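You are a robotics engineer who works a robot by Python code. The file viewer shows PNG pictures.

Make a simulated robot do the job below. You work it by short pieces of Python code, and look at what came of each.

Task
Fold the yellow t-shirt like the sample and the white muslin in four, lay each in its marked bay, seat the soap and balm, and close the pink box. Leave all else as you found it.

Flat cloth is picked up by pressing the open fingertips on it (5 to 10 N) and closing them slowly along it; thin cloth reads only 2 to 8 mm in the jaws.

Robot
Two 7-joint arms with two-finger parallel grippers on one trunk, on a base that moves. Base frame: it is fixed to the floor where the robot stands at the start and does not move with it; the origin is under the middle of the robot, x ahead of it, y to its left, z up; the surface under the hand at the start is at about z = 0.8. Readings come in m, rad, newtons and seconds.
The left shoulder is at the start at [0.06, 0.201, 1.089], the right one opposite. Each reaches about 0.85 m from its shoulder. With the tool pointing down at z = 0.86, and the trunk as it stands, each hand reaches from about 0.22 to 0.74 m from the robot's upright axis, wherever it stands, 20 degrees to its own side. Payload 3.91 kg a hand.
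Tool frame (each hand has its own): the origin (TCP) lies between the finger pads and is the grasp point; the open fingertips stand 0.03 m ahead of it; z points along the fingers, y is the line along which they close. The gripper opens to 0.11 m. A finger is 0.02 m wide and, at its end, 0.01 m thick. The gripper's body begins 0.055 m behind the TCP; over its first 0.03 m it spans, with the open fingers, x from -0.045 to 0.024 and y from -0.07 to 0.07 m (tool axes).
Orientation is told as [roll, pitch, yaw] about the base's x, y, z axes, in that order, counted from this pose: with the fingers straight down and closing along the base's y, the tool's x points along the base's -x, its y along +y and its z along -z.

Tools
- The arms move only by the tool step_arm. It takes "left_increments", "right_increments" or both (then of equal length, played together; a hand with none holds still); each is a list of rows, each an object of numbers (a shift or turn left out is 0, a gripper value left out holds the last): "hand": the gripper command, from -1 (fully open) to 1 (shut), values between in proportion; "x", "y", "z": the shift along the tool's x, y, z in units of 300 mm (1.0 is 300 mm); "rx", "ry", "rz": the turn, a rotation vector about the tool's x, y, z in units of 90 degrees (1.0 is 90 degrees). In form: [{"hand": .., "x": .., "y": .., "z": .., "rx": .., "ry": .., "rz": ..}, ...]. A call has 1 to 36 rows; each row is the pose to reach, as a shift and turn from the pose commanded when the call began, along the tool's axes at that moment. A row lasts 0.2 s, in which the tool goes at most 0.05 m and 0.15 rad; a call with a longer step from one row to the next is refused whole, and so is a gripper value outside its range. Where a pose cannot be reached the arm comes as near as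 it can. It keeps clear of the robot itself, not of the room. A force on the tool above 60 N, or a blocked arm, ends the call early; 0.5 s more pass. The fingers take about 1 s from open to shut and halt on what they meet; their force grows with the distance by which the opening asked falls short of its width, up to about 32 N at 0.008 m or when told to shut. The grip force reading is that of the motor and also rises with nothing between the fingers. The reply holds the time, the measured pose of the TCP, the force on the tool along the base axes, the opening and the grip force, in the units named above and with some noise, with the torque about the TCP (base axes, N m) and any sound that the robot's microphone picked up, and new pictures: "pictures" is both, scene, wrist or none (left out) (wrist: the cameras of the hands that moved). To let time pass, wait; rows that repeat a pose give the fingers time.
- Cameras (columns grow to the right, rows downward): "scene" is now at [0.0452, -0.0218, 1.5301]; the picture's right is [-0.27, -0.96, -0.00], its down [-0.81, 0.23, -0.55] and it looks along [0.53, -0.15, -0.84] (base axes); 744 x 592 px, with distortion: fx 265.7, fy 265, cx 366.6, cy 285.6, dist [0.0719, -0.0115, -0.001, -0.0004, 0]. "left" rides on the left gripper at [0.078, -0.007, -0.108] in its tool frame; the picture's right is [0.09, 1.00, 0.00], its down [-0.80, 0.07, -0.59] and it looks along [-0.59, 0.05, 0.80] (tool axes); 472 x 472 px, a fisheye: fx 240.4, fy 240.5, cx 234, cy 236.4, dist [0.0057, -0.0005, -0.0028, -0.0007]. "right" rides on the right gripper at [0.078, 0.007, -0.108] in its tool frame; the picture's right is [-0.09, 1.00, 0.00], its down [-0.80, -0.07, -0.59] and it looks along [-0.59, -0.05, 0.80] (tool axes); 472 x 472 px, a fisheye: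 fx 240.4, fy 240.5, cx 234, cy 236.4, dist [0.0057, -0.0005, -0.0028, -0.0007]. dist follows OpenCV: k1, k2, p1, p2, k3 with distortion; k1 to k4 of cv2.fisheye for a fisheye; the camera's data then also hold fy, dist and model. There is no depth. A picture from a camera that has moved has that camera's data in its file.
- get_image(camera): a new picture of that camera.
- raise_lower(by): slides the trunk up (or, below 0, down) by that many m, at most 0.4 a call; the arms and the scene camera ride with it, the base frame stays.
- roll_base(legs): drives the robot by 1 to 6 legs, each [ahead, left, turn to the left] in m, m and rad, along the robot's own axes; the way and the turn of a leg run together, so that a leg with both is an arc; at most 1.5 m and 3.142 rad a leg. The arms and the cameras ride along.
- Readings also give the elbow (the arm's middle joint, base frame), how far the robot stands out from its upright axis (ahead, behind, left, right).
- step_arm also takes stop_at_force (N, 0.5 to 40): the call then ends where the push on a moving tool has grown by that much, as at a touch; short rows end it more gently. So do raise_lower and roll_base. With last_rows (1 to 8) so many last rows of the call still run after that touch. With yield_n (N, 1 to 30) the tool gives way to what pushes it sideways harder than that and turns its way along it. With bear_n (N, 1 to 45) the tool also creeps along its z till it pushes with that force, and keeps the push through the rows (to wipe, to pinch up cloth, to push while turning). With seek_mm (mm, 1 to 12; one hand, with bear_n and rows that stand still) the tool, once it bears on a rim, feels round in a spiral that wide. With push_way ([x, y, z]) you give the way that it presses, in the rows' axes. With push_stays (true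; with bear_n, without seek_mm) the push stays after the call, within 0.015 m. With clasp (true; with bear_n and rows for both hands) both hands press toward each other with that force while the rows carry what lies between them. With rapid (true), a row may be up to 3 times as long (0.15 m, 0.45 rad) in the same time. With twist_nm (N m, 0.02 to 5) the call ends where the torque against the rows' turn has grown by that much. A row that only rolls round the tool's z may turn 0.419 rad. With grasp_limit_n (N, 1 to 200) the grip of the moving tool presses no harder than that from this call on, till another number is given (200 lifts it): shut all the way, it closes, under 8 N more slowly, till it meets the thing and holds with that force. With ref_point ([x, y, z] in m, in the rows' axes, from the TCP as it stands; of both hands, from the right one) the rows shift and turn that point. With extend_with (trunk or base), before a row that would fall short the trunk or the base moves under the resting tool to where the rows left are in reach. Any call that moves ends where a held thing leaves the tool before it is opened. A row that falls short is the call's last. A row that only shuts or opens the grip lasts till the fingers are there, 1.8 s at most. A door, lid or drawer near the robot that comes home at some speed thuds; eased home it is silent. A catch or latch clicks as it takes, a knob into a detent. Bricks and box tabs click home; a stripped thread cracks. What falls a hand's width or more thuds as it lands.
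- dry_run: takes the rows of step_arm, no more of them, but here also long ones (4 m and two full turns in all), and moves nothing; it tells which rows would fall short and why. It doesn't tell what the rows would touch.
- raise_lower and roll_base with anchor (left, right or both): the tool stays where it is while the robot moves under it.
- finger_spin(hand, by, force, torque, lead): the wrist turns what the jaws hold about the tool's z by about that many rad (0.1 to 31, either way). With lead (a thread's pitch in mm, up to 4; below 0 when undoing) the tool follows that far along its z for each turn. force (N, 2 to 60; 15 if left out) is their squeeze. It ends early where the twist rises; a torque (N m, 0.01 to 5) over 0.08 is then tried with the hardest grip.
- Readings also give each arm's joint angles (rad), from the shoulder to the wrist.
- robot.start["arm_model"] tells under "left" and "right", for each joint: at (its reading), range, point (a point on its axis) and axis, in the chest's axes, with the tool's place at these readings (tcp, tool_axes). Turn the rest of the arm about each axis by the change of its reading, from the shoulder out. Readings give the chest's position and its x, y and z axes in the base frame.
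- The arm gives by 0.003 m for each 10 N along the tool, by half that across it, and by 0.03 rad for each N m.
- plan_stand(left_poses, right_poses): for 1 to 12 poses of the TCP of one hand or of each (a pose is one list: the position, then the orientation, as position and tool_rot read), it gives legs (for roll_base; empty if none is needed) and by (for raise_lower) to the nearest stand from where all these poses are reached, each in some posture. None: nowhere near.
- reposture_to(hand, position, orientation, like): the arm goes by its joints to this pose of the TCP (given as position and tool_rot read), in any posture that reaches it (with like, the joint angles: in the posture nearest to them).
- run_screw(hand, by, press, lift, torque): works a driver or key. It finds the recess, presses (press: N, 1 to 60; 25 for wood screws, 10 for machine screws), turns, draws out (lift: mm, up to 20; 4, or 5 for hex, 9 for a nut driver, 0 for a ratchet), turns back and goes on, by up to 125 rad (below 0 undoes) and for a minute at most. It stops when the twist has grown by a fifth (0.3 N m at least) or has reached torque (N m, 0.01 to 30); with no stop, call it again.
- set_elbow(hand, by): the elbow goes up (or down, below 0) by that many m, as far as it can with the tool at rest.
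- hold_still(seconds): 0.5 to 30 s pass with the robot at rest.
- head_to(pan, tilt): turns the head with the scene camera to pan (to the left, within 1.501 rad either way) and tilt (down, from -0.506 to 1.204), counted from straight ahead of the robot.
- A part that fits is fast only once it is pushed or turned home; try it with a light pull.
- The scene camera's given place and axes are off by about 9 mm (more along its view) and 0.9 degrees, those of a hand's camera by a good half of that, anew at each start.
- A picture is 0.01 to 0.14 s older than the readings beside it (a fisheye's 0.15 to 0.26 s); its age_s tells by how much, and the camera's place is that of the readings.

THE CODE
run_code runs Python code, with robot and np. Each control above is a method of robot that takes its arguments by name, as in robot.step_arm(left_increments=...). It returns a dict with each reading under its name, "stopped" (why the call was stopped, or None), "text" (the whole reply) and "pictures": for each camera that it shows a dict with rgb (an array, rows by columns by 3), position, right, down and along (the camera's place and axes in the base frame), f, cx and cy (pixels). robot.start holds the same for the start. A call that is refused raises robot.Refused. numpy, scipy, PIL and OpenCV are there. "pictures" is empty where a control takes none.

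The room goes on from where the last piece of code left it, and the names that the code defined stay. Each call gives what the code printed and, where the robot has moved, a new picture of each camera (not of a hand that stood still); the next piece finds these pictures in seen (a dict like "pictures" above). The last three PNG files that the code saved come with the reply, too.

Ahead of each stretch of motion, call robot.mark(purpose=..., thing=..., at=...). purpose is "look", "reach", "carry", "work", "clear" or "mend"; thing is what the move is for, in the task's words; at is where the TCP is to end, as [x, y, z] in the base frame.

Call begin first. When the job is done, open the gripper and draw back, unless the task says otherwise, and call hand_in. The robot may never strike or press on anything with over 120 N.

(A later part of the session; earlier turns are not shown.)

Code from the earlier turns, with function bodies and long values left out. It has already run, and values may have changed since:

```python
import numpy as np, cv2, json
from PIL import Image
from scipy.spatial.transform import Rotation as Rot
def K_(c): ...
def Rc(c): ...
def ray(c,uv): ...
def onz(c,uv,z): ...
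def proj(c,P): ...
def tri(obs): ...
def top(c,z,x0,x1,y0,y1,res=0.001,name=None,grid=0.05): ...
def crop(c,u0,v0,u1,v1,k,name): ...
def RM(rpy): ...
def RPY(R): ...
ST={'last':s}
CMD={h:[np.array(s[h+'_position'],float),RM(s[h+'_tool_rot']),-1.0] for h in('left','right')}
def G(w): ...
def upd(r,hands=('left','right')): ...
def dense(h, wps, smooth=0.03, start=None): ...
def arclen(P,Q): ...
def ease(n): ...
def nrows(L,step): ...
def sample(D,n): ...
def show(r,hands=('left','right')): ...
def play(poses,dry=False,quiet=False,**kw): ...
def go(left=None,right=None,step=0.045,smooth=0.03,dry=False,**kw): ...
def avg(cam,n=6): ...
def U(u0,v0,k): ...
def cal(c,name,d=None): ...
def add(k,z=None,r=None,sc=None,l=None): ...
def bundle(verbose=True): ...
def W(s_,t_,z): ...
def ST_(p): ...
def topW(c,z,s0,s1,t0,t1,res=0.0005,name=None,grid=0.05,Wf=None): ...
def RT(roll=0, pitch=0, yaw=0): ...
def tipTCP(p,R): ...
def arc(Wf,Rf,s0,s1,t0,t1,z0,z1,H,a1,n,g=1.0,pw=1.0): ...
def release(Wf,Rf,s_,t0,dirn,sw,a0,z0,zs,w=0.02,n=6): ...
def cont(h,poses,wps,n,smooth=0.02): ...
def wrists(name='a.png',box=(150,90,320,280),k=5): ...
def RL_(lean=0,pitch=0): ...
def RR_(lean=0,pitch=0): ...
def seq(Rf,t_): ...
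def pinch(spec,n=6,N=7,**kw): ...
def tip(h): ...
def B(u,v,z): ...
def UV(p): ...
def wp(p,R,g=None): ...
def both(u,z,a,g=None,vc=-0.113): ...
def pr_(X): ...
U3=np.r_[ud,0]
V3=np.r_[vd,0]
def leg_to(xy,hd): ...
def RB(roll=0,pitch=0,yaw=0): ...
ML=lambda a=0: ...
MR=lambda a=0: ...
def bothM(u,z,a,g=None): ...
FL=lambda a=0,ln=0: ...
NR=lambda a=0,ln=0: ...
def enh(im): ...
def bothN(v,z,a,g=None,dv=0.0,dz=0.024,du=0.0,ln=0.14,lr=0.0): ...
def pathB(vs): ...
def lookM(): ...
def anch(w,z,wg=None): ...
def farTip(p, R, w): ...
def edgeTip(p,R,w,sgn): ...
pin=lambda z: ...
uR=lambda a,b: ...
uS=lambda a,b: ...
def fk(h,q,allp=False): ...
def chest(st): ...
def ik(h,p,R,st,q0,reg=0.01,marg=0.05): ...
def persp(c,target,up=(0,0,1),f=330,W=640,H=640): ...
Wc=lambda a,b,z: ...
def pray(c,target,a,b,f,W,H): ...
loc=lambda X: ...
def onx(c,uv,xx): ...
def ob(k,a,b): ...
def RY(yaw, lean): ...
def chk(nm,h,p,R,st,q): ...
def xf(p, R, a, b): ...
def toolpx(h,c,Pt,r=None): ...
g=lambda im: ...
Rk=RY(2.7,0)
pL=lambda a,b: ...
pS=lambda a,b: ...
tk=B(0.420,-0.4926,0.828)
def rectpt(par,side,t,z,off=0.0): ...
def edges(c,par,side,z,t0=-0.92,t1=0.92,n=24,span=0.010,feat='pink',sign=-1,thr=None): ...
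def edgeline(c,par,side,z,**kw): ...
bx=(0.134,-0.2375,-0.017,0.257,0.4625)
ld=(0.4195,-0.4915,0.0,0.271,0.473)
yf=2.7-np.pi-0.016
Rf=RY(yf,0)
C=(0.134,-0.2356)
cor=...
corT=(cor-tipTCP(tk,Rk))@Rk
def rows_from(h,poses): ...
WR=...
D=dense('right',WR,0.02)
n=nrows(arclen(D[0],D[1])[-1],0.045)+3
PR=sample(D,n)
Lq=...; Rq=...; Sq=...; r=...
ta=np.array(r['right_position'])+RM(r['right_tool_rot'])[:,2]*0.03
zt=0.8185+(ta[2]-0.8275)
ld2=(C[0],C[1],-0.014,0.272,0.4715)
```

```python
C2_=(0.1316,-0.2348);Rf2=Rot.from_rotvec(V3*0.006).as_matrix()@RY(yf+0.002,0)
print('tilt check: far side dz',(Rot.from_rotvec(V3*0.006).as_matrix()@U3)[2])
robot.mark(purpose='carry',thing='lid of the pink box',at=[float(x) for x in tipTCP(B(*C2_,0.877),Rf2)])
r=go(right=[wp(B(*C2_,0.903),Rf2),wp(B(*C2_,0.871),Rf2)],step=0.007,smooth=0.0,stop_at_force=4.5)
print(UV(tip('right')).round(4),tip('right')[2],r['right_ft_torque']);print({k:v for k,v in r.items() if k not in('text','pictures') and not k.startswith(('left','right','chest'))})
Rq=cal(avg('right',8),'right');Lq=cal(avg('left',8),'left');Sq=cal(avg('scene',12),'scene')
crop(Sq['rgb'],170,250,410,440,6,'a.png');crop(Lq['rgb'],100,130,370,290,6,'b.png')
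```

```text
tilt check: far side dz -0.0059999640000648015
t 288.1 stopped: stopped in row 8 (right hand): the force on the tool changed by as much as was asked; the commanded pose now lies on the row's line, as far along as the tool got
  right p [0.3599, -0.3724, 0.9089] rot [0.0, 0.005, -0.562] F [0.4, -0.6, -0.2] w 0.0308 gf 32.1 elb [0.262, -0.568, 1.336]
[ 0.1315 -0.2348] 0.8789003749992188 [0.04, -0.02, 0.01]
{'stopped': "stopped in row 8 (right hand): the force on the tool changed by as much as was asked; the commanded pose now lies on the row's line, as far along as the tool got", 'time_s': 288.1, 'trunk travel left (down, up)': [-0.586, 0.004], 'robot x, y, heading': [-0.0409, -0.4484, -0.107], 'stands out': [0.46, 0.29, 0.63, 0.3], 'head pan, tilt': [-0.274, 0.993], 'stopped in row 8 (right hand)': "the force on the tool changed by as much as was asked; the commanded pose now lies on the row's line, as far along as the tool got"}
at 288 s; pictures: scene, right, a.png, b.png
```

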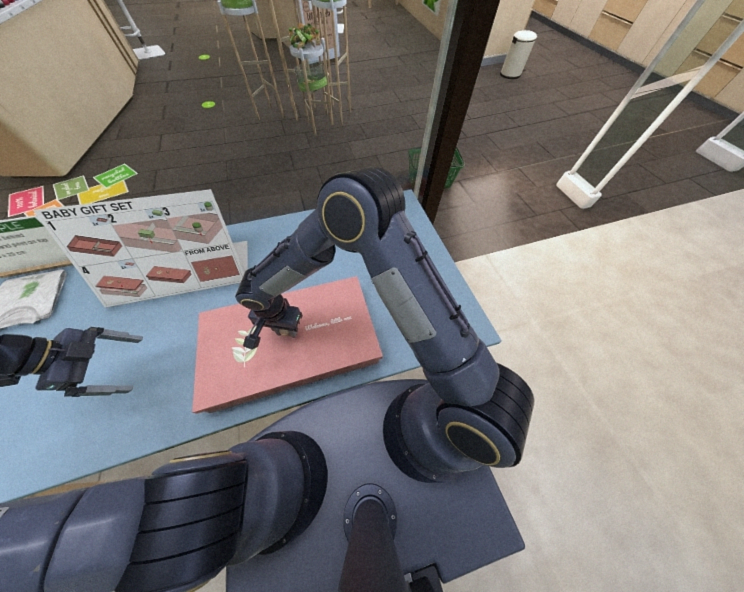

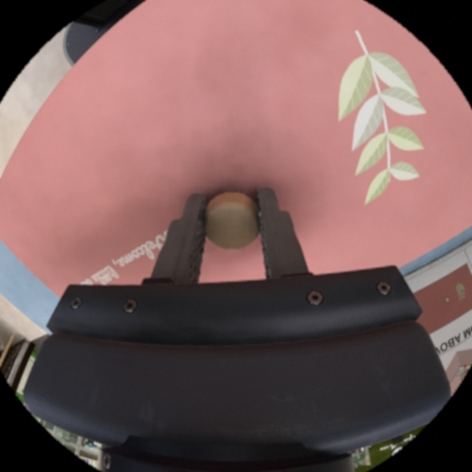

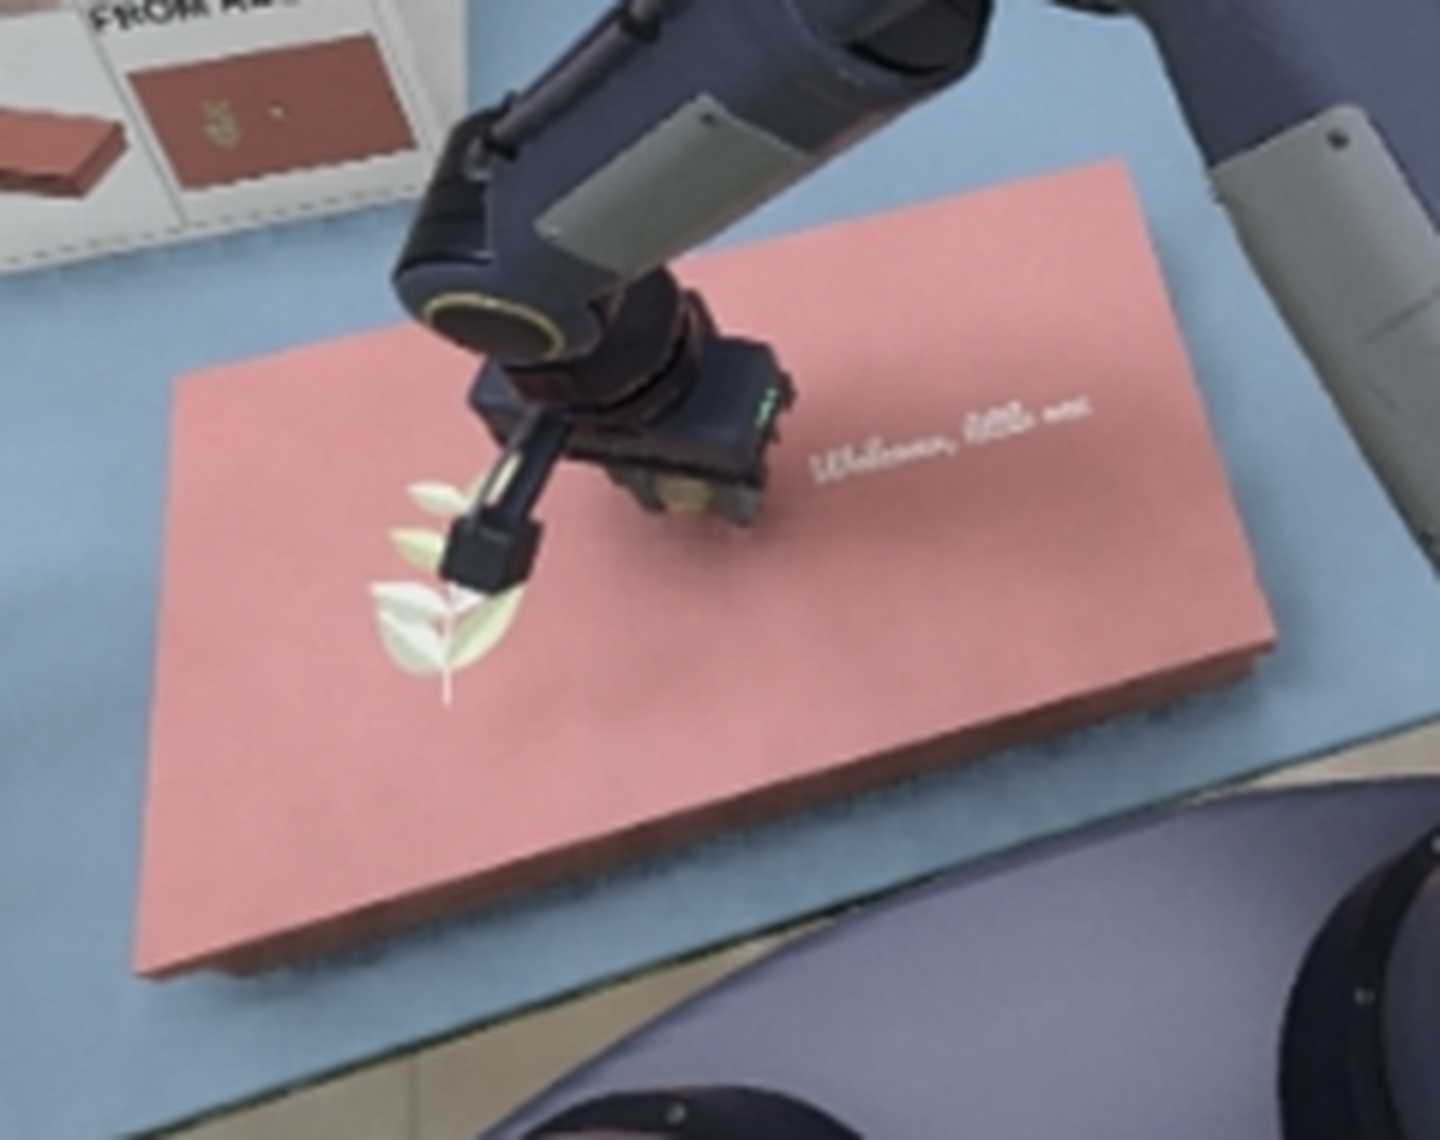

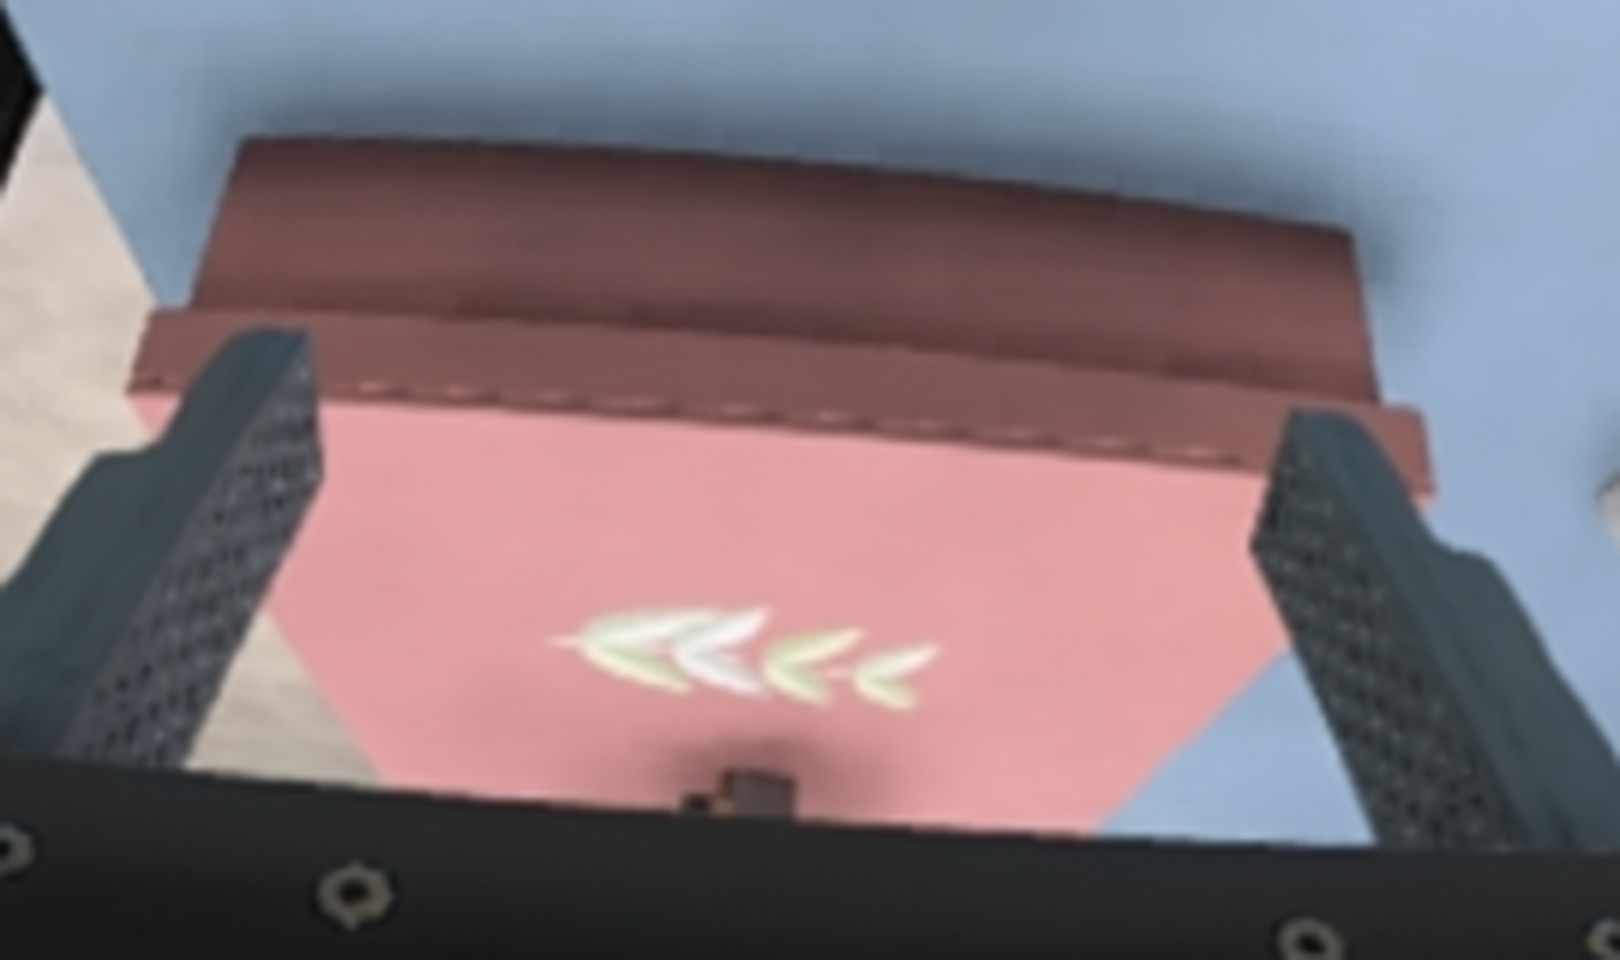

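```python
p,R,_=CMD['right']
robot.mark(purpose='clear',thing='lid of the pink box',at=[float(x) for x in tipTCP(B(0.13,-0.58,1.02),RY(-0.2,0))])
r=play({'right':[(p,R,G(0.05))]})
print(r['right_gripper_width'])
WR=[(p+[0,0,0.06],R,G(0.08)),wp(B(0.13,-0.40,1.0),RY(-0.3,0),G(0.11)),wp(B(0.13,-0.58,1.02),RY(-0.2,0),G(0.11))]
WL=[wp(B(0.12,0.14,1.0),RY(-np.pi/2,0.35),G(0.11))]
r=go(left=WL,right=WR,dry=True,smooth=0.025)
if 'every row' in r['text'] and ST['last']['right_gripper_width']>0.036:
    r=go(left=WL,right=WR,smooth=0.025)
Rq=cal(avg('right',8),'right');Lq=cal(avg('left',8),'left');Sq=cal(avg('scene',12),'scene')
ld3=(0.134,-0.2356,-0.013,0.272,0.4715)
for side,kw in(('near',dict(feat='lum')),('left',{}),('right',dict(t0=0.2)),('far',{})): print(' scene',side,edgeline(Sq,ld3,side,0.869,**kw))
print('box near',edgeline(Sq,bx,'near',0.797,t1=0.8))
crop(Sq['rgb'],0,160,520,460,3,'a.png')
Image.fromarray(np.hstack([cv2.resize(c_['rgb'],None,fx=2,fy=2,interpolation=cv2.INTER_CUBIC) for c_ in(Lq,Rq)])).save('b.png')
S0=robot.start['pictures']['scene'];S0=cal(S0,'scene')
Image.fromarray(np.vstack([topW(c_,0.80,0.15,0.72,-0.85,0.68,0.0012,grid=0.1,Wf=B) for c_ in(S0,Sq)])).save('c.png')
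```

```text
t 288.9 stopped: None
  right p [0.3595, -0.3722, 0.9084] rot [-0.002, 0.005, -0.562] F [0.1, -0.3, 0.5] w 0.0498 gf 0.1 elb [0.262, -0.567, 1.3361]
0.0498
every row is in reach
t 292.0 stopped: None
  left p [0.3894, 0.0113, 1.0281] rot [0.002, -0.354, -1.682] F [0.3, 0.1, 0.3] w 0.1098 gf 0.0 elb [0.105, 0.03, 1.318]
  right p [0.3194, -0.7154, 1.0501] rot [-0.003, 0.0, -0.311] F [0.2, -0.2, 0.1] w 0.11 gf 0.2 elb [0.08, -0.784, 1.441]
 scene near {'mid': array([-0.0018, -0.2338]), 'off': np.float64(-0.0002), 'yaw': np.float64(-0.0112), 'n': 24, 'sd': 0.0001}
 scene left {'mid': array([0.1371, 0.0014]), 'off': np.float64(0.0013), 'yaw': np.float64(-0.0082), 'n': 23, 'sd': 0.0001}
 scene right {'mid': array([ 0.1309, -0.4724]), 'off': np.float64(0.001), 'yaw': np.float64(-0.0078), 'n': 24, 'sd': 0.0001}
 scene far {'mid': array([ 0.2717, -0.2374]), 'off': np.float64(0.0017), 'yaw': np.float64(-0.0115), 'n': 24, 'sd': 0.0003}
box near {'mid': array([ 0.0037, -0.2353]), 'off': np.float64(0.0018), 'yaw': np.float64(-0.0124), 'n': 23, 'sd': 0.0002}
at 292 s; pictures: scene, right, left, a.png, b.png, c.png
```

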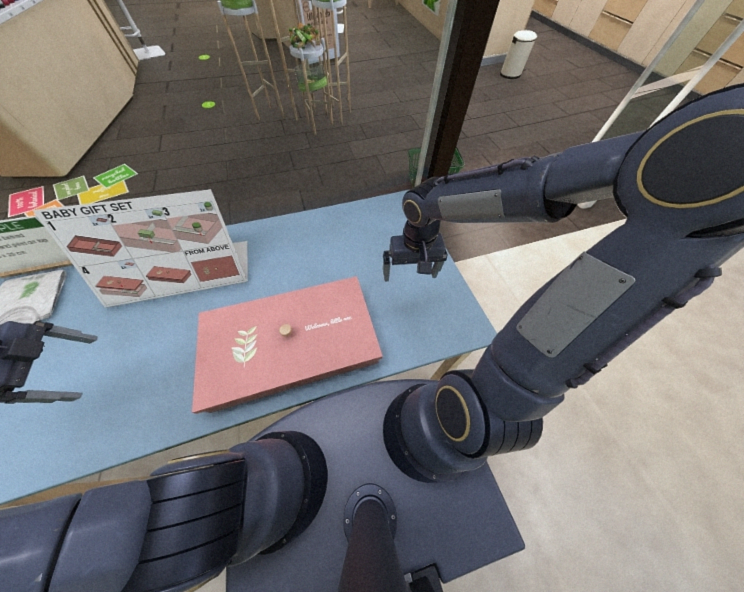

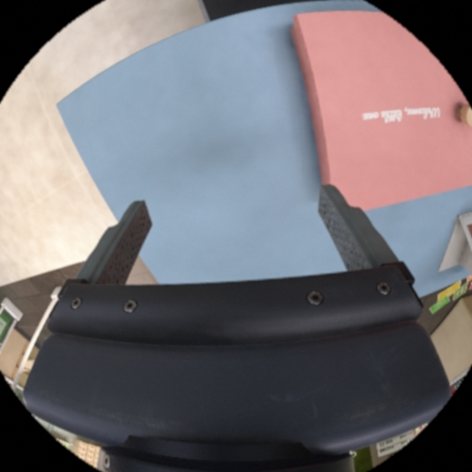

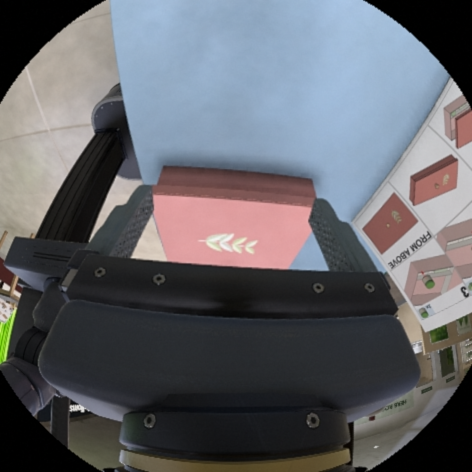

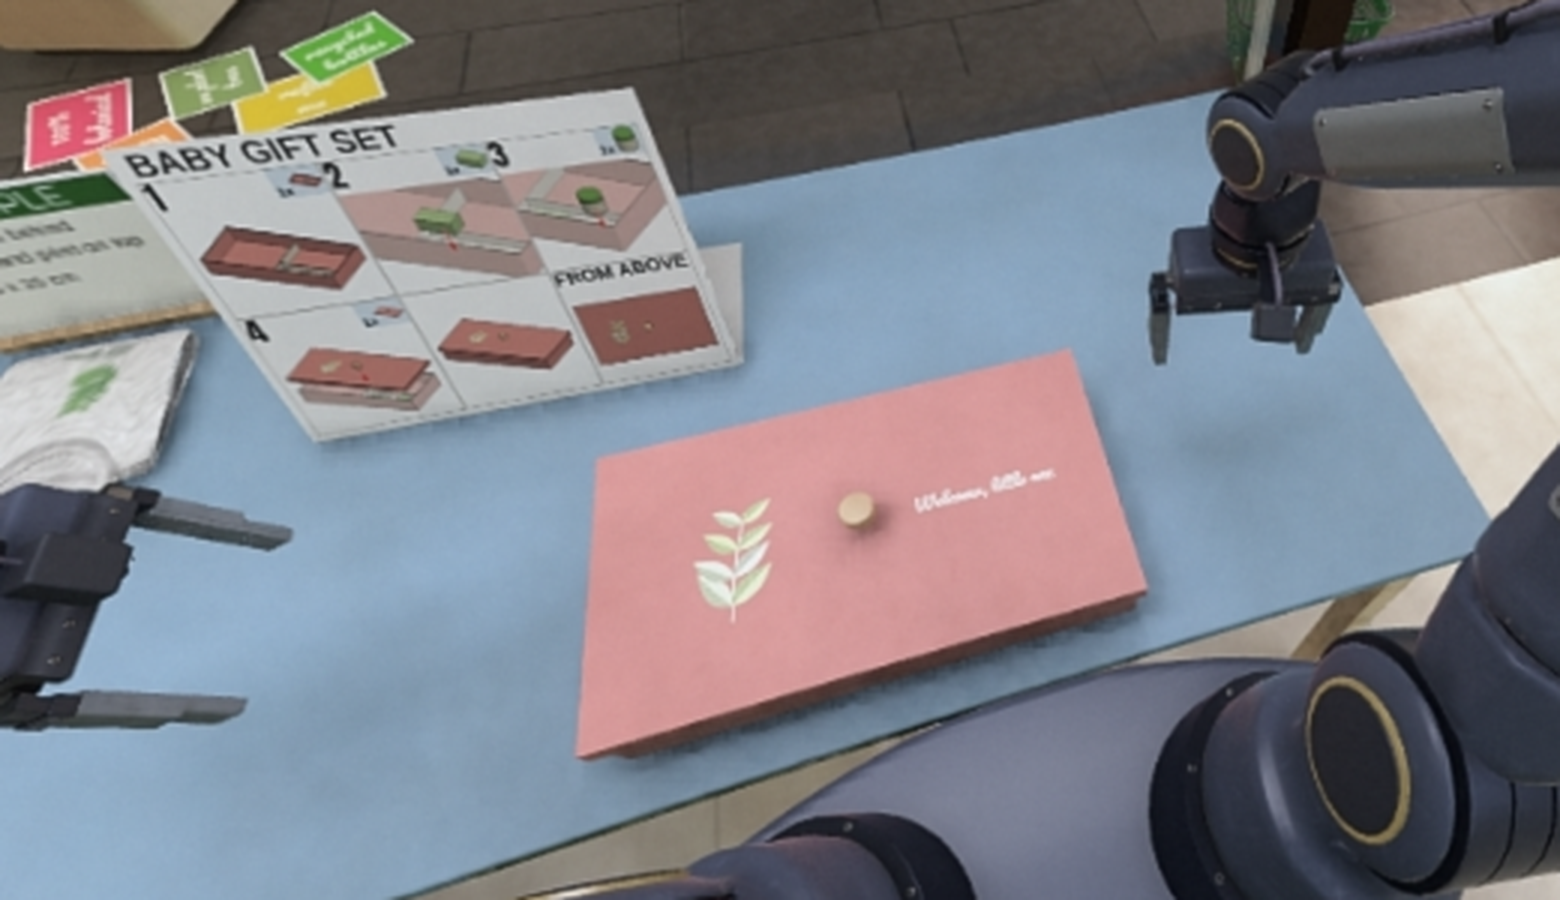

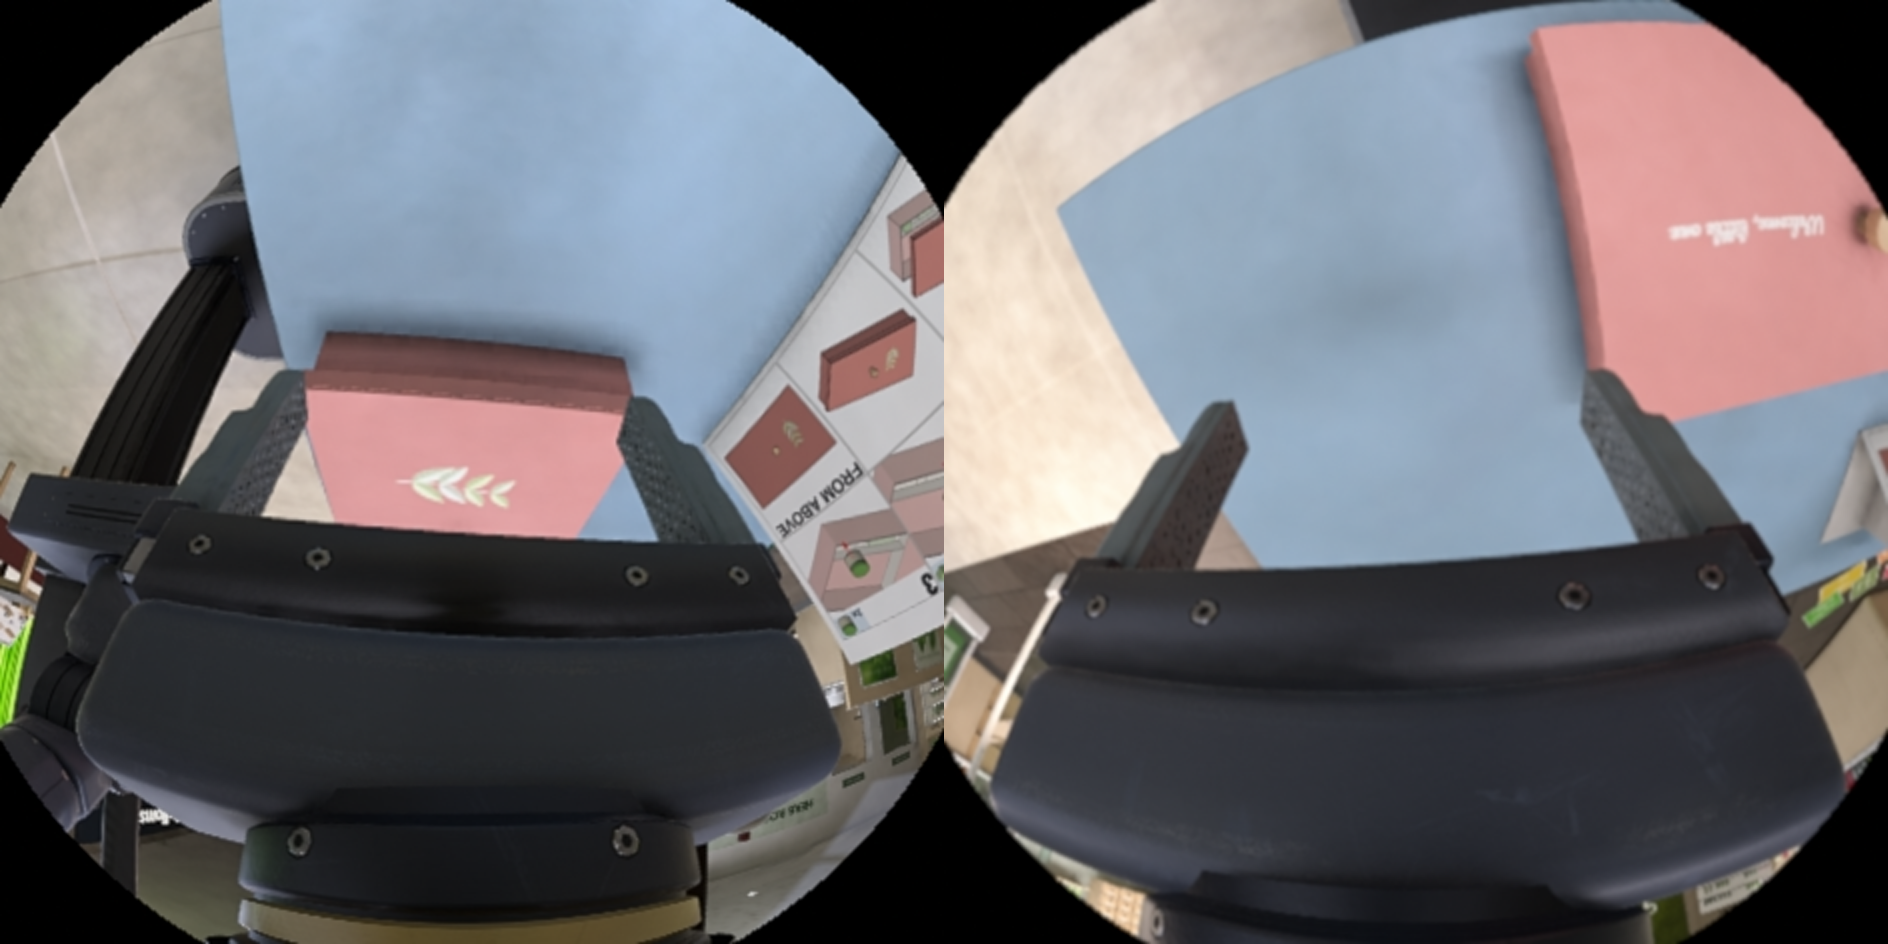

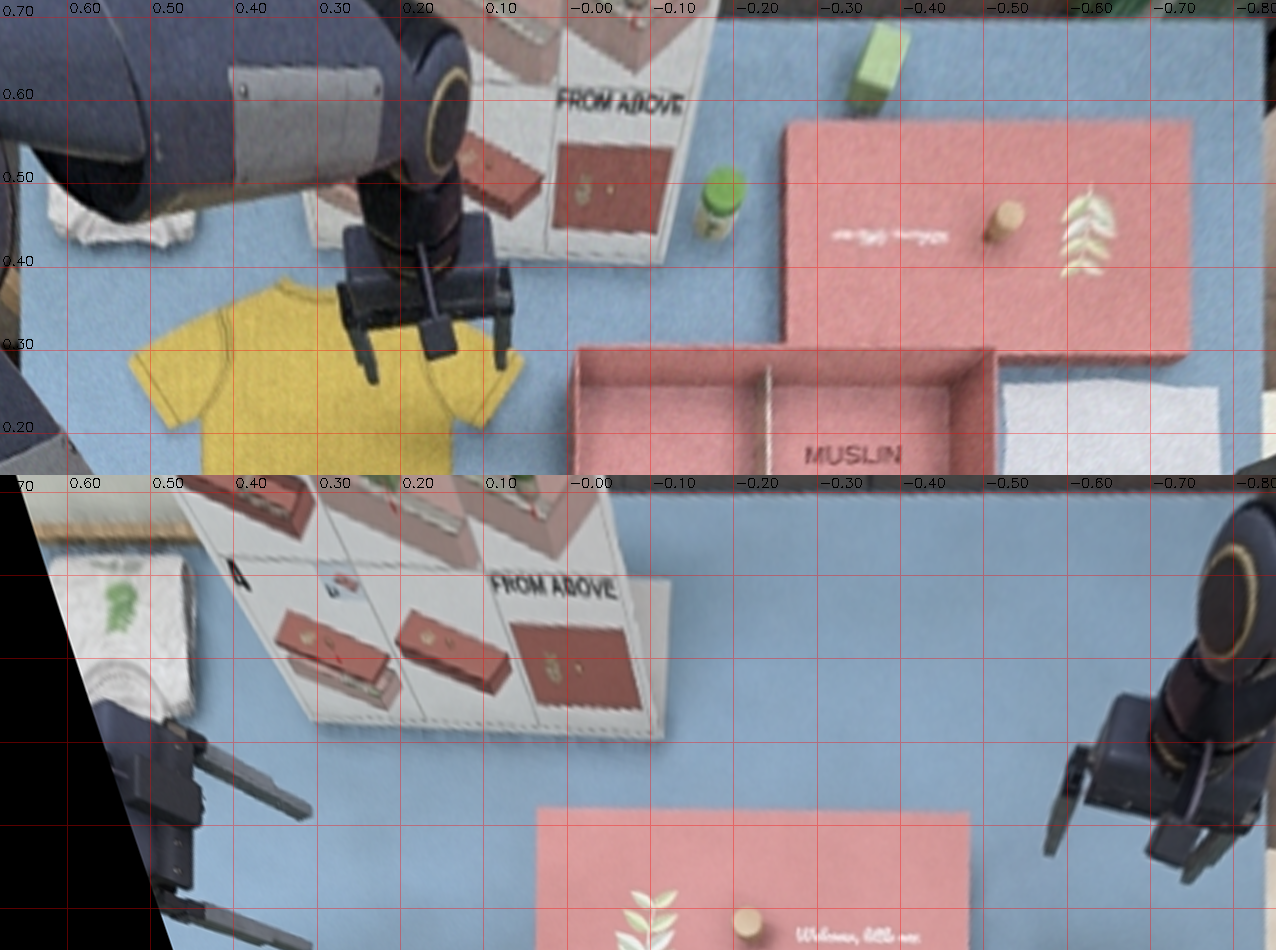

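Request:
hand_in()

```text
Handed in.
```

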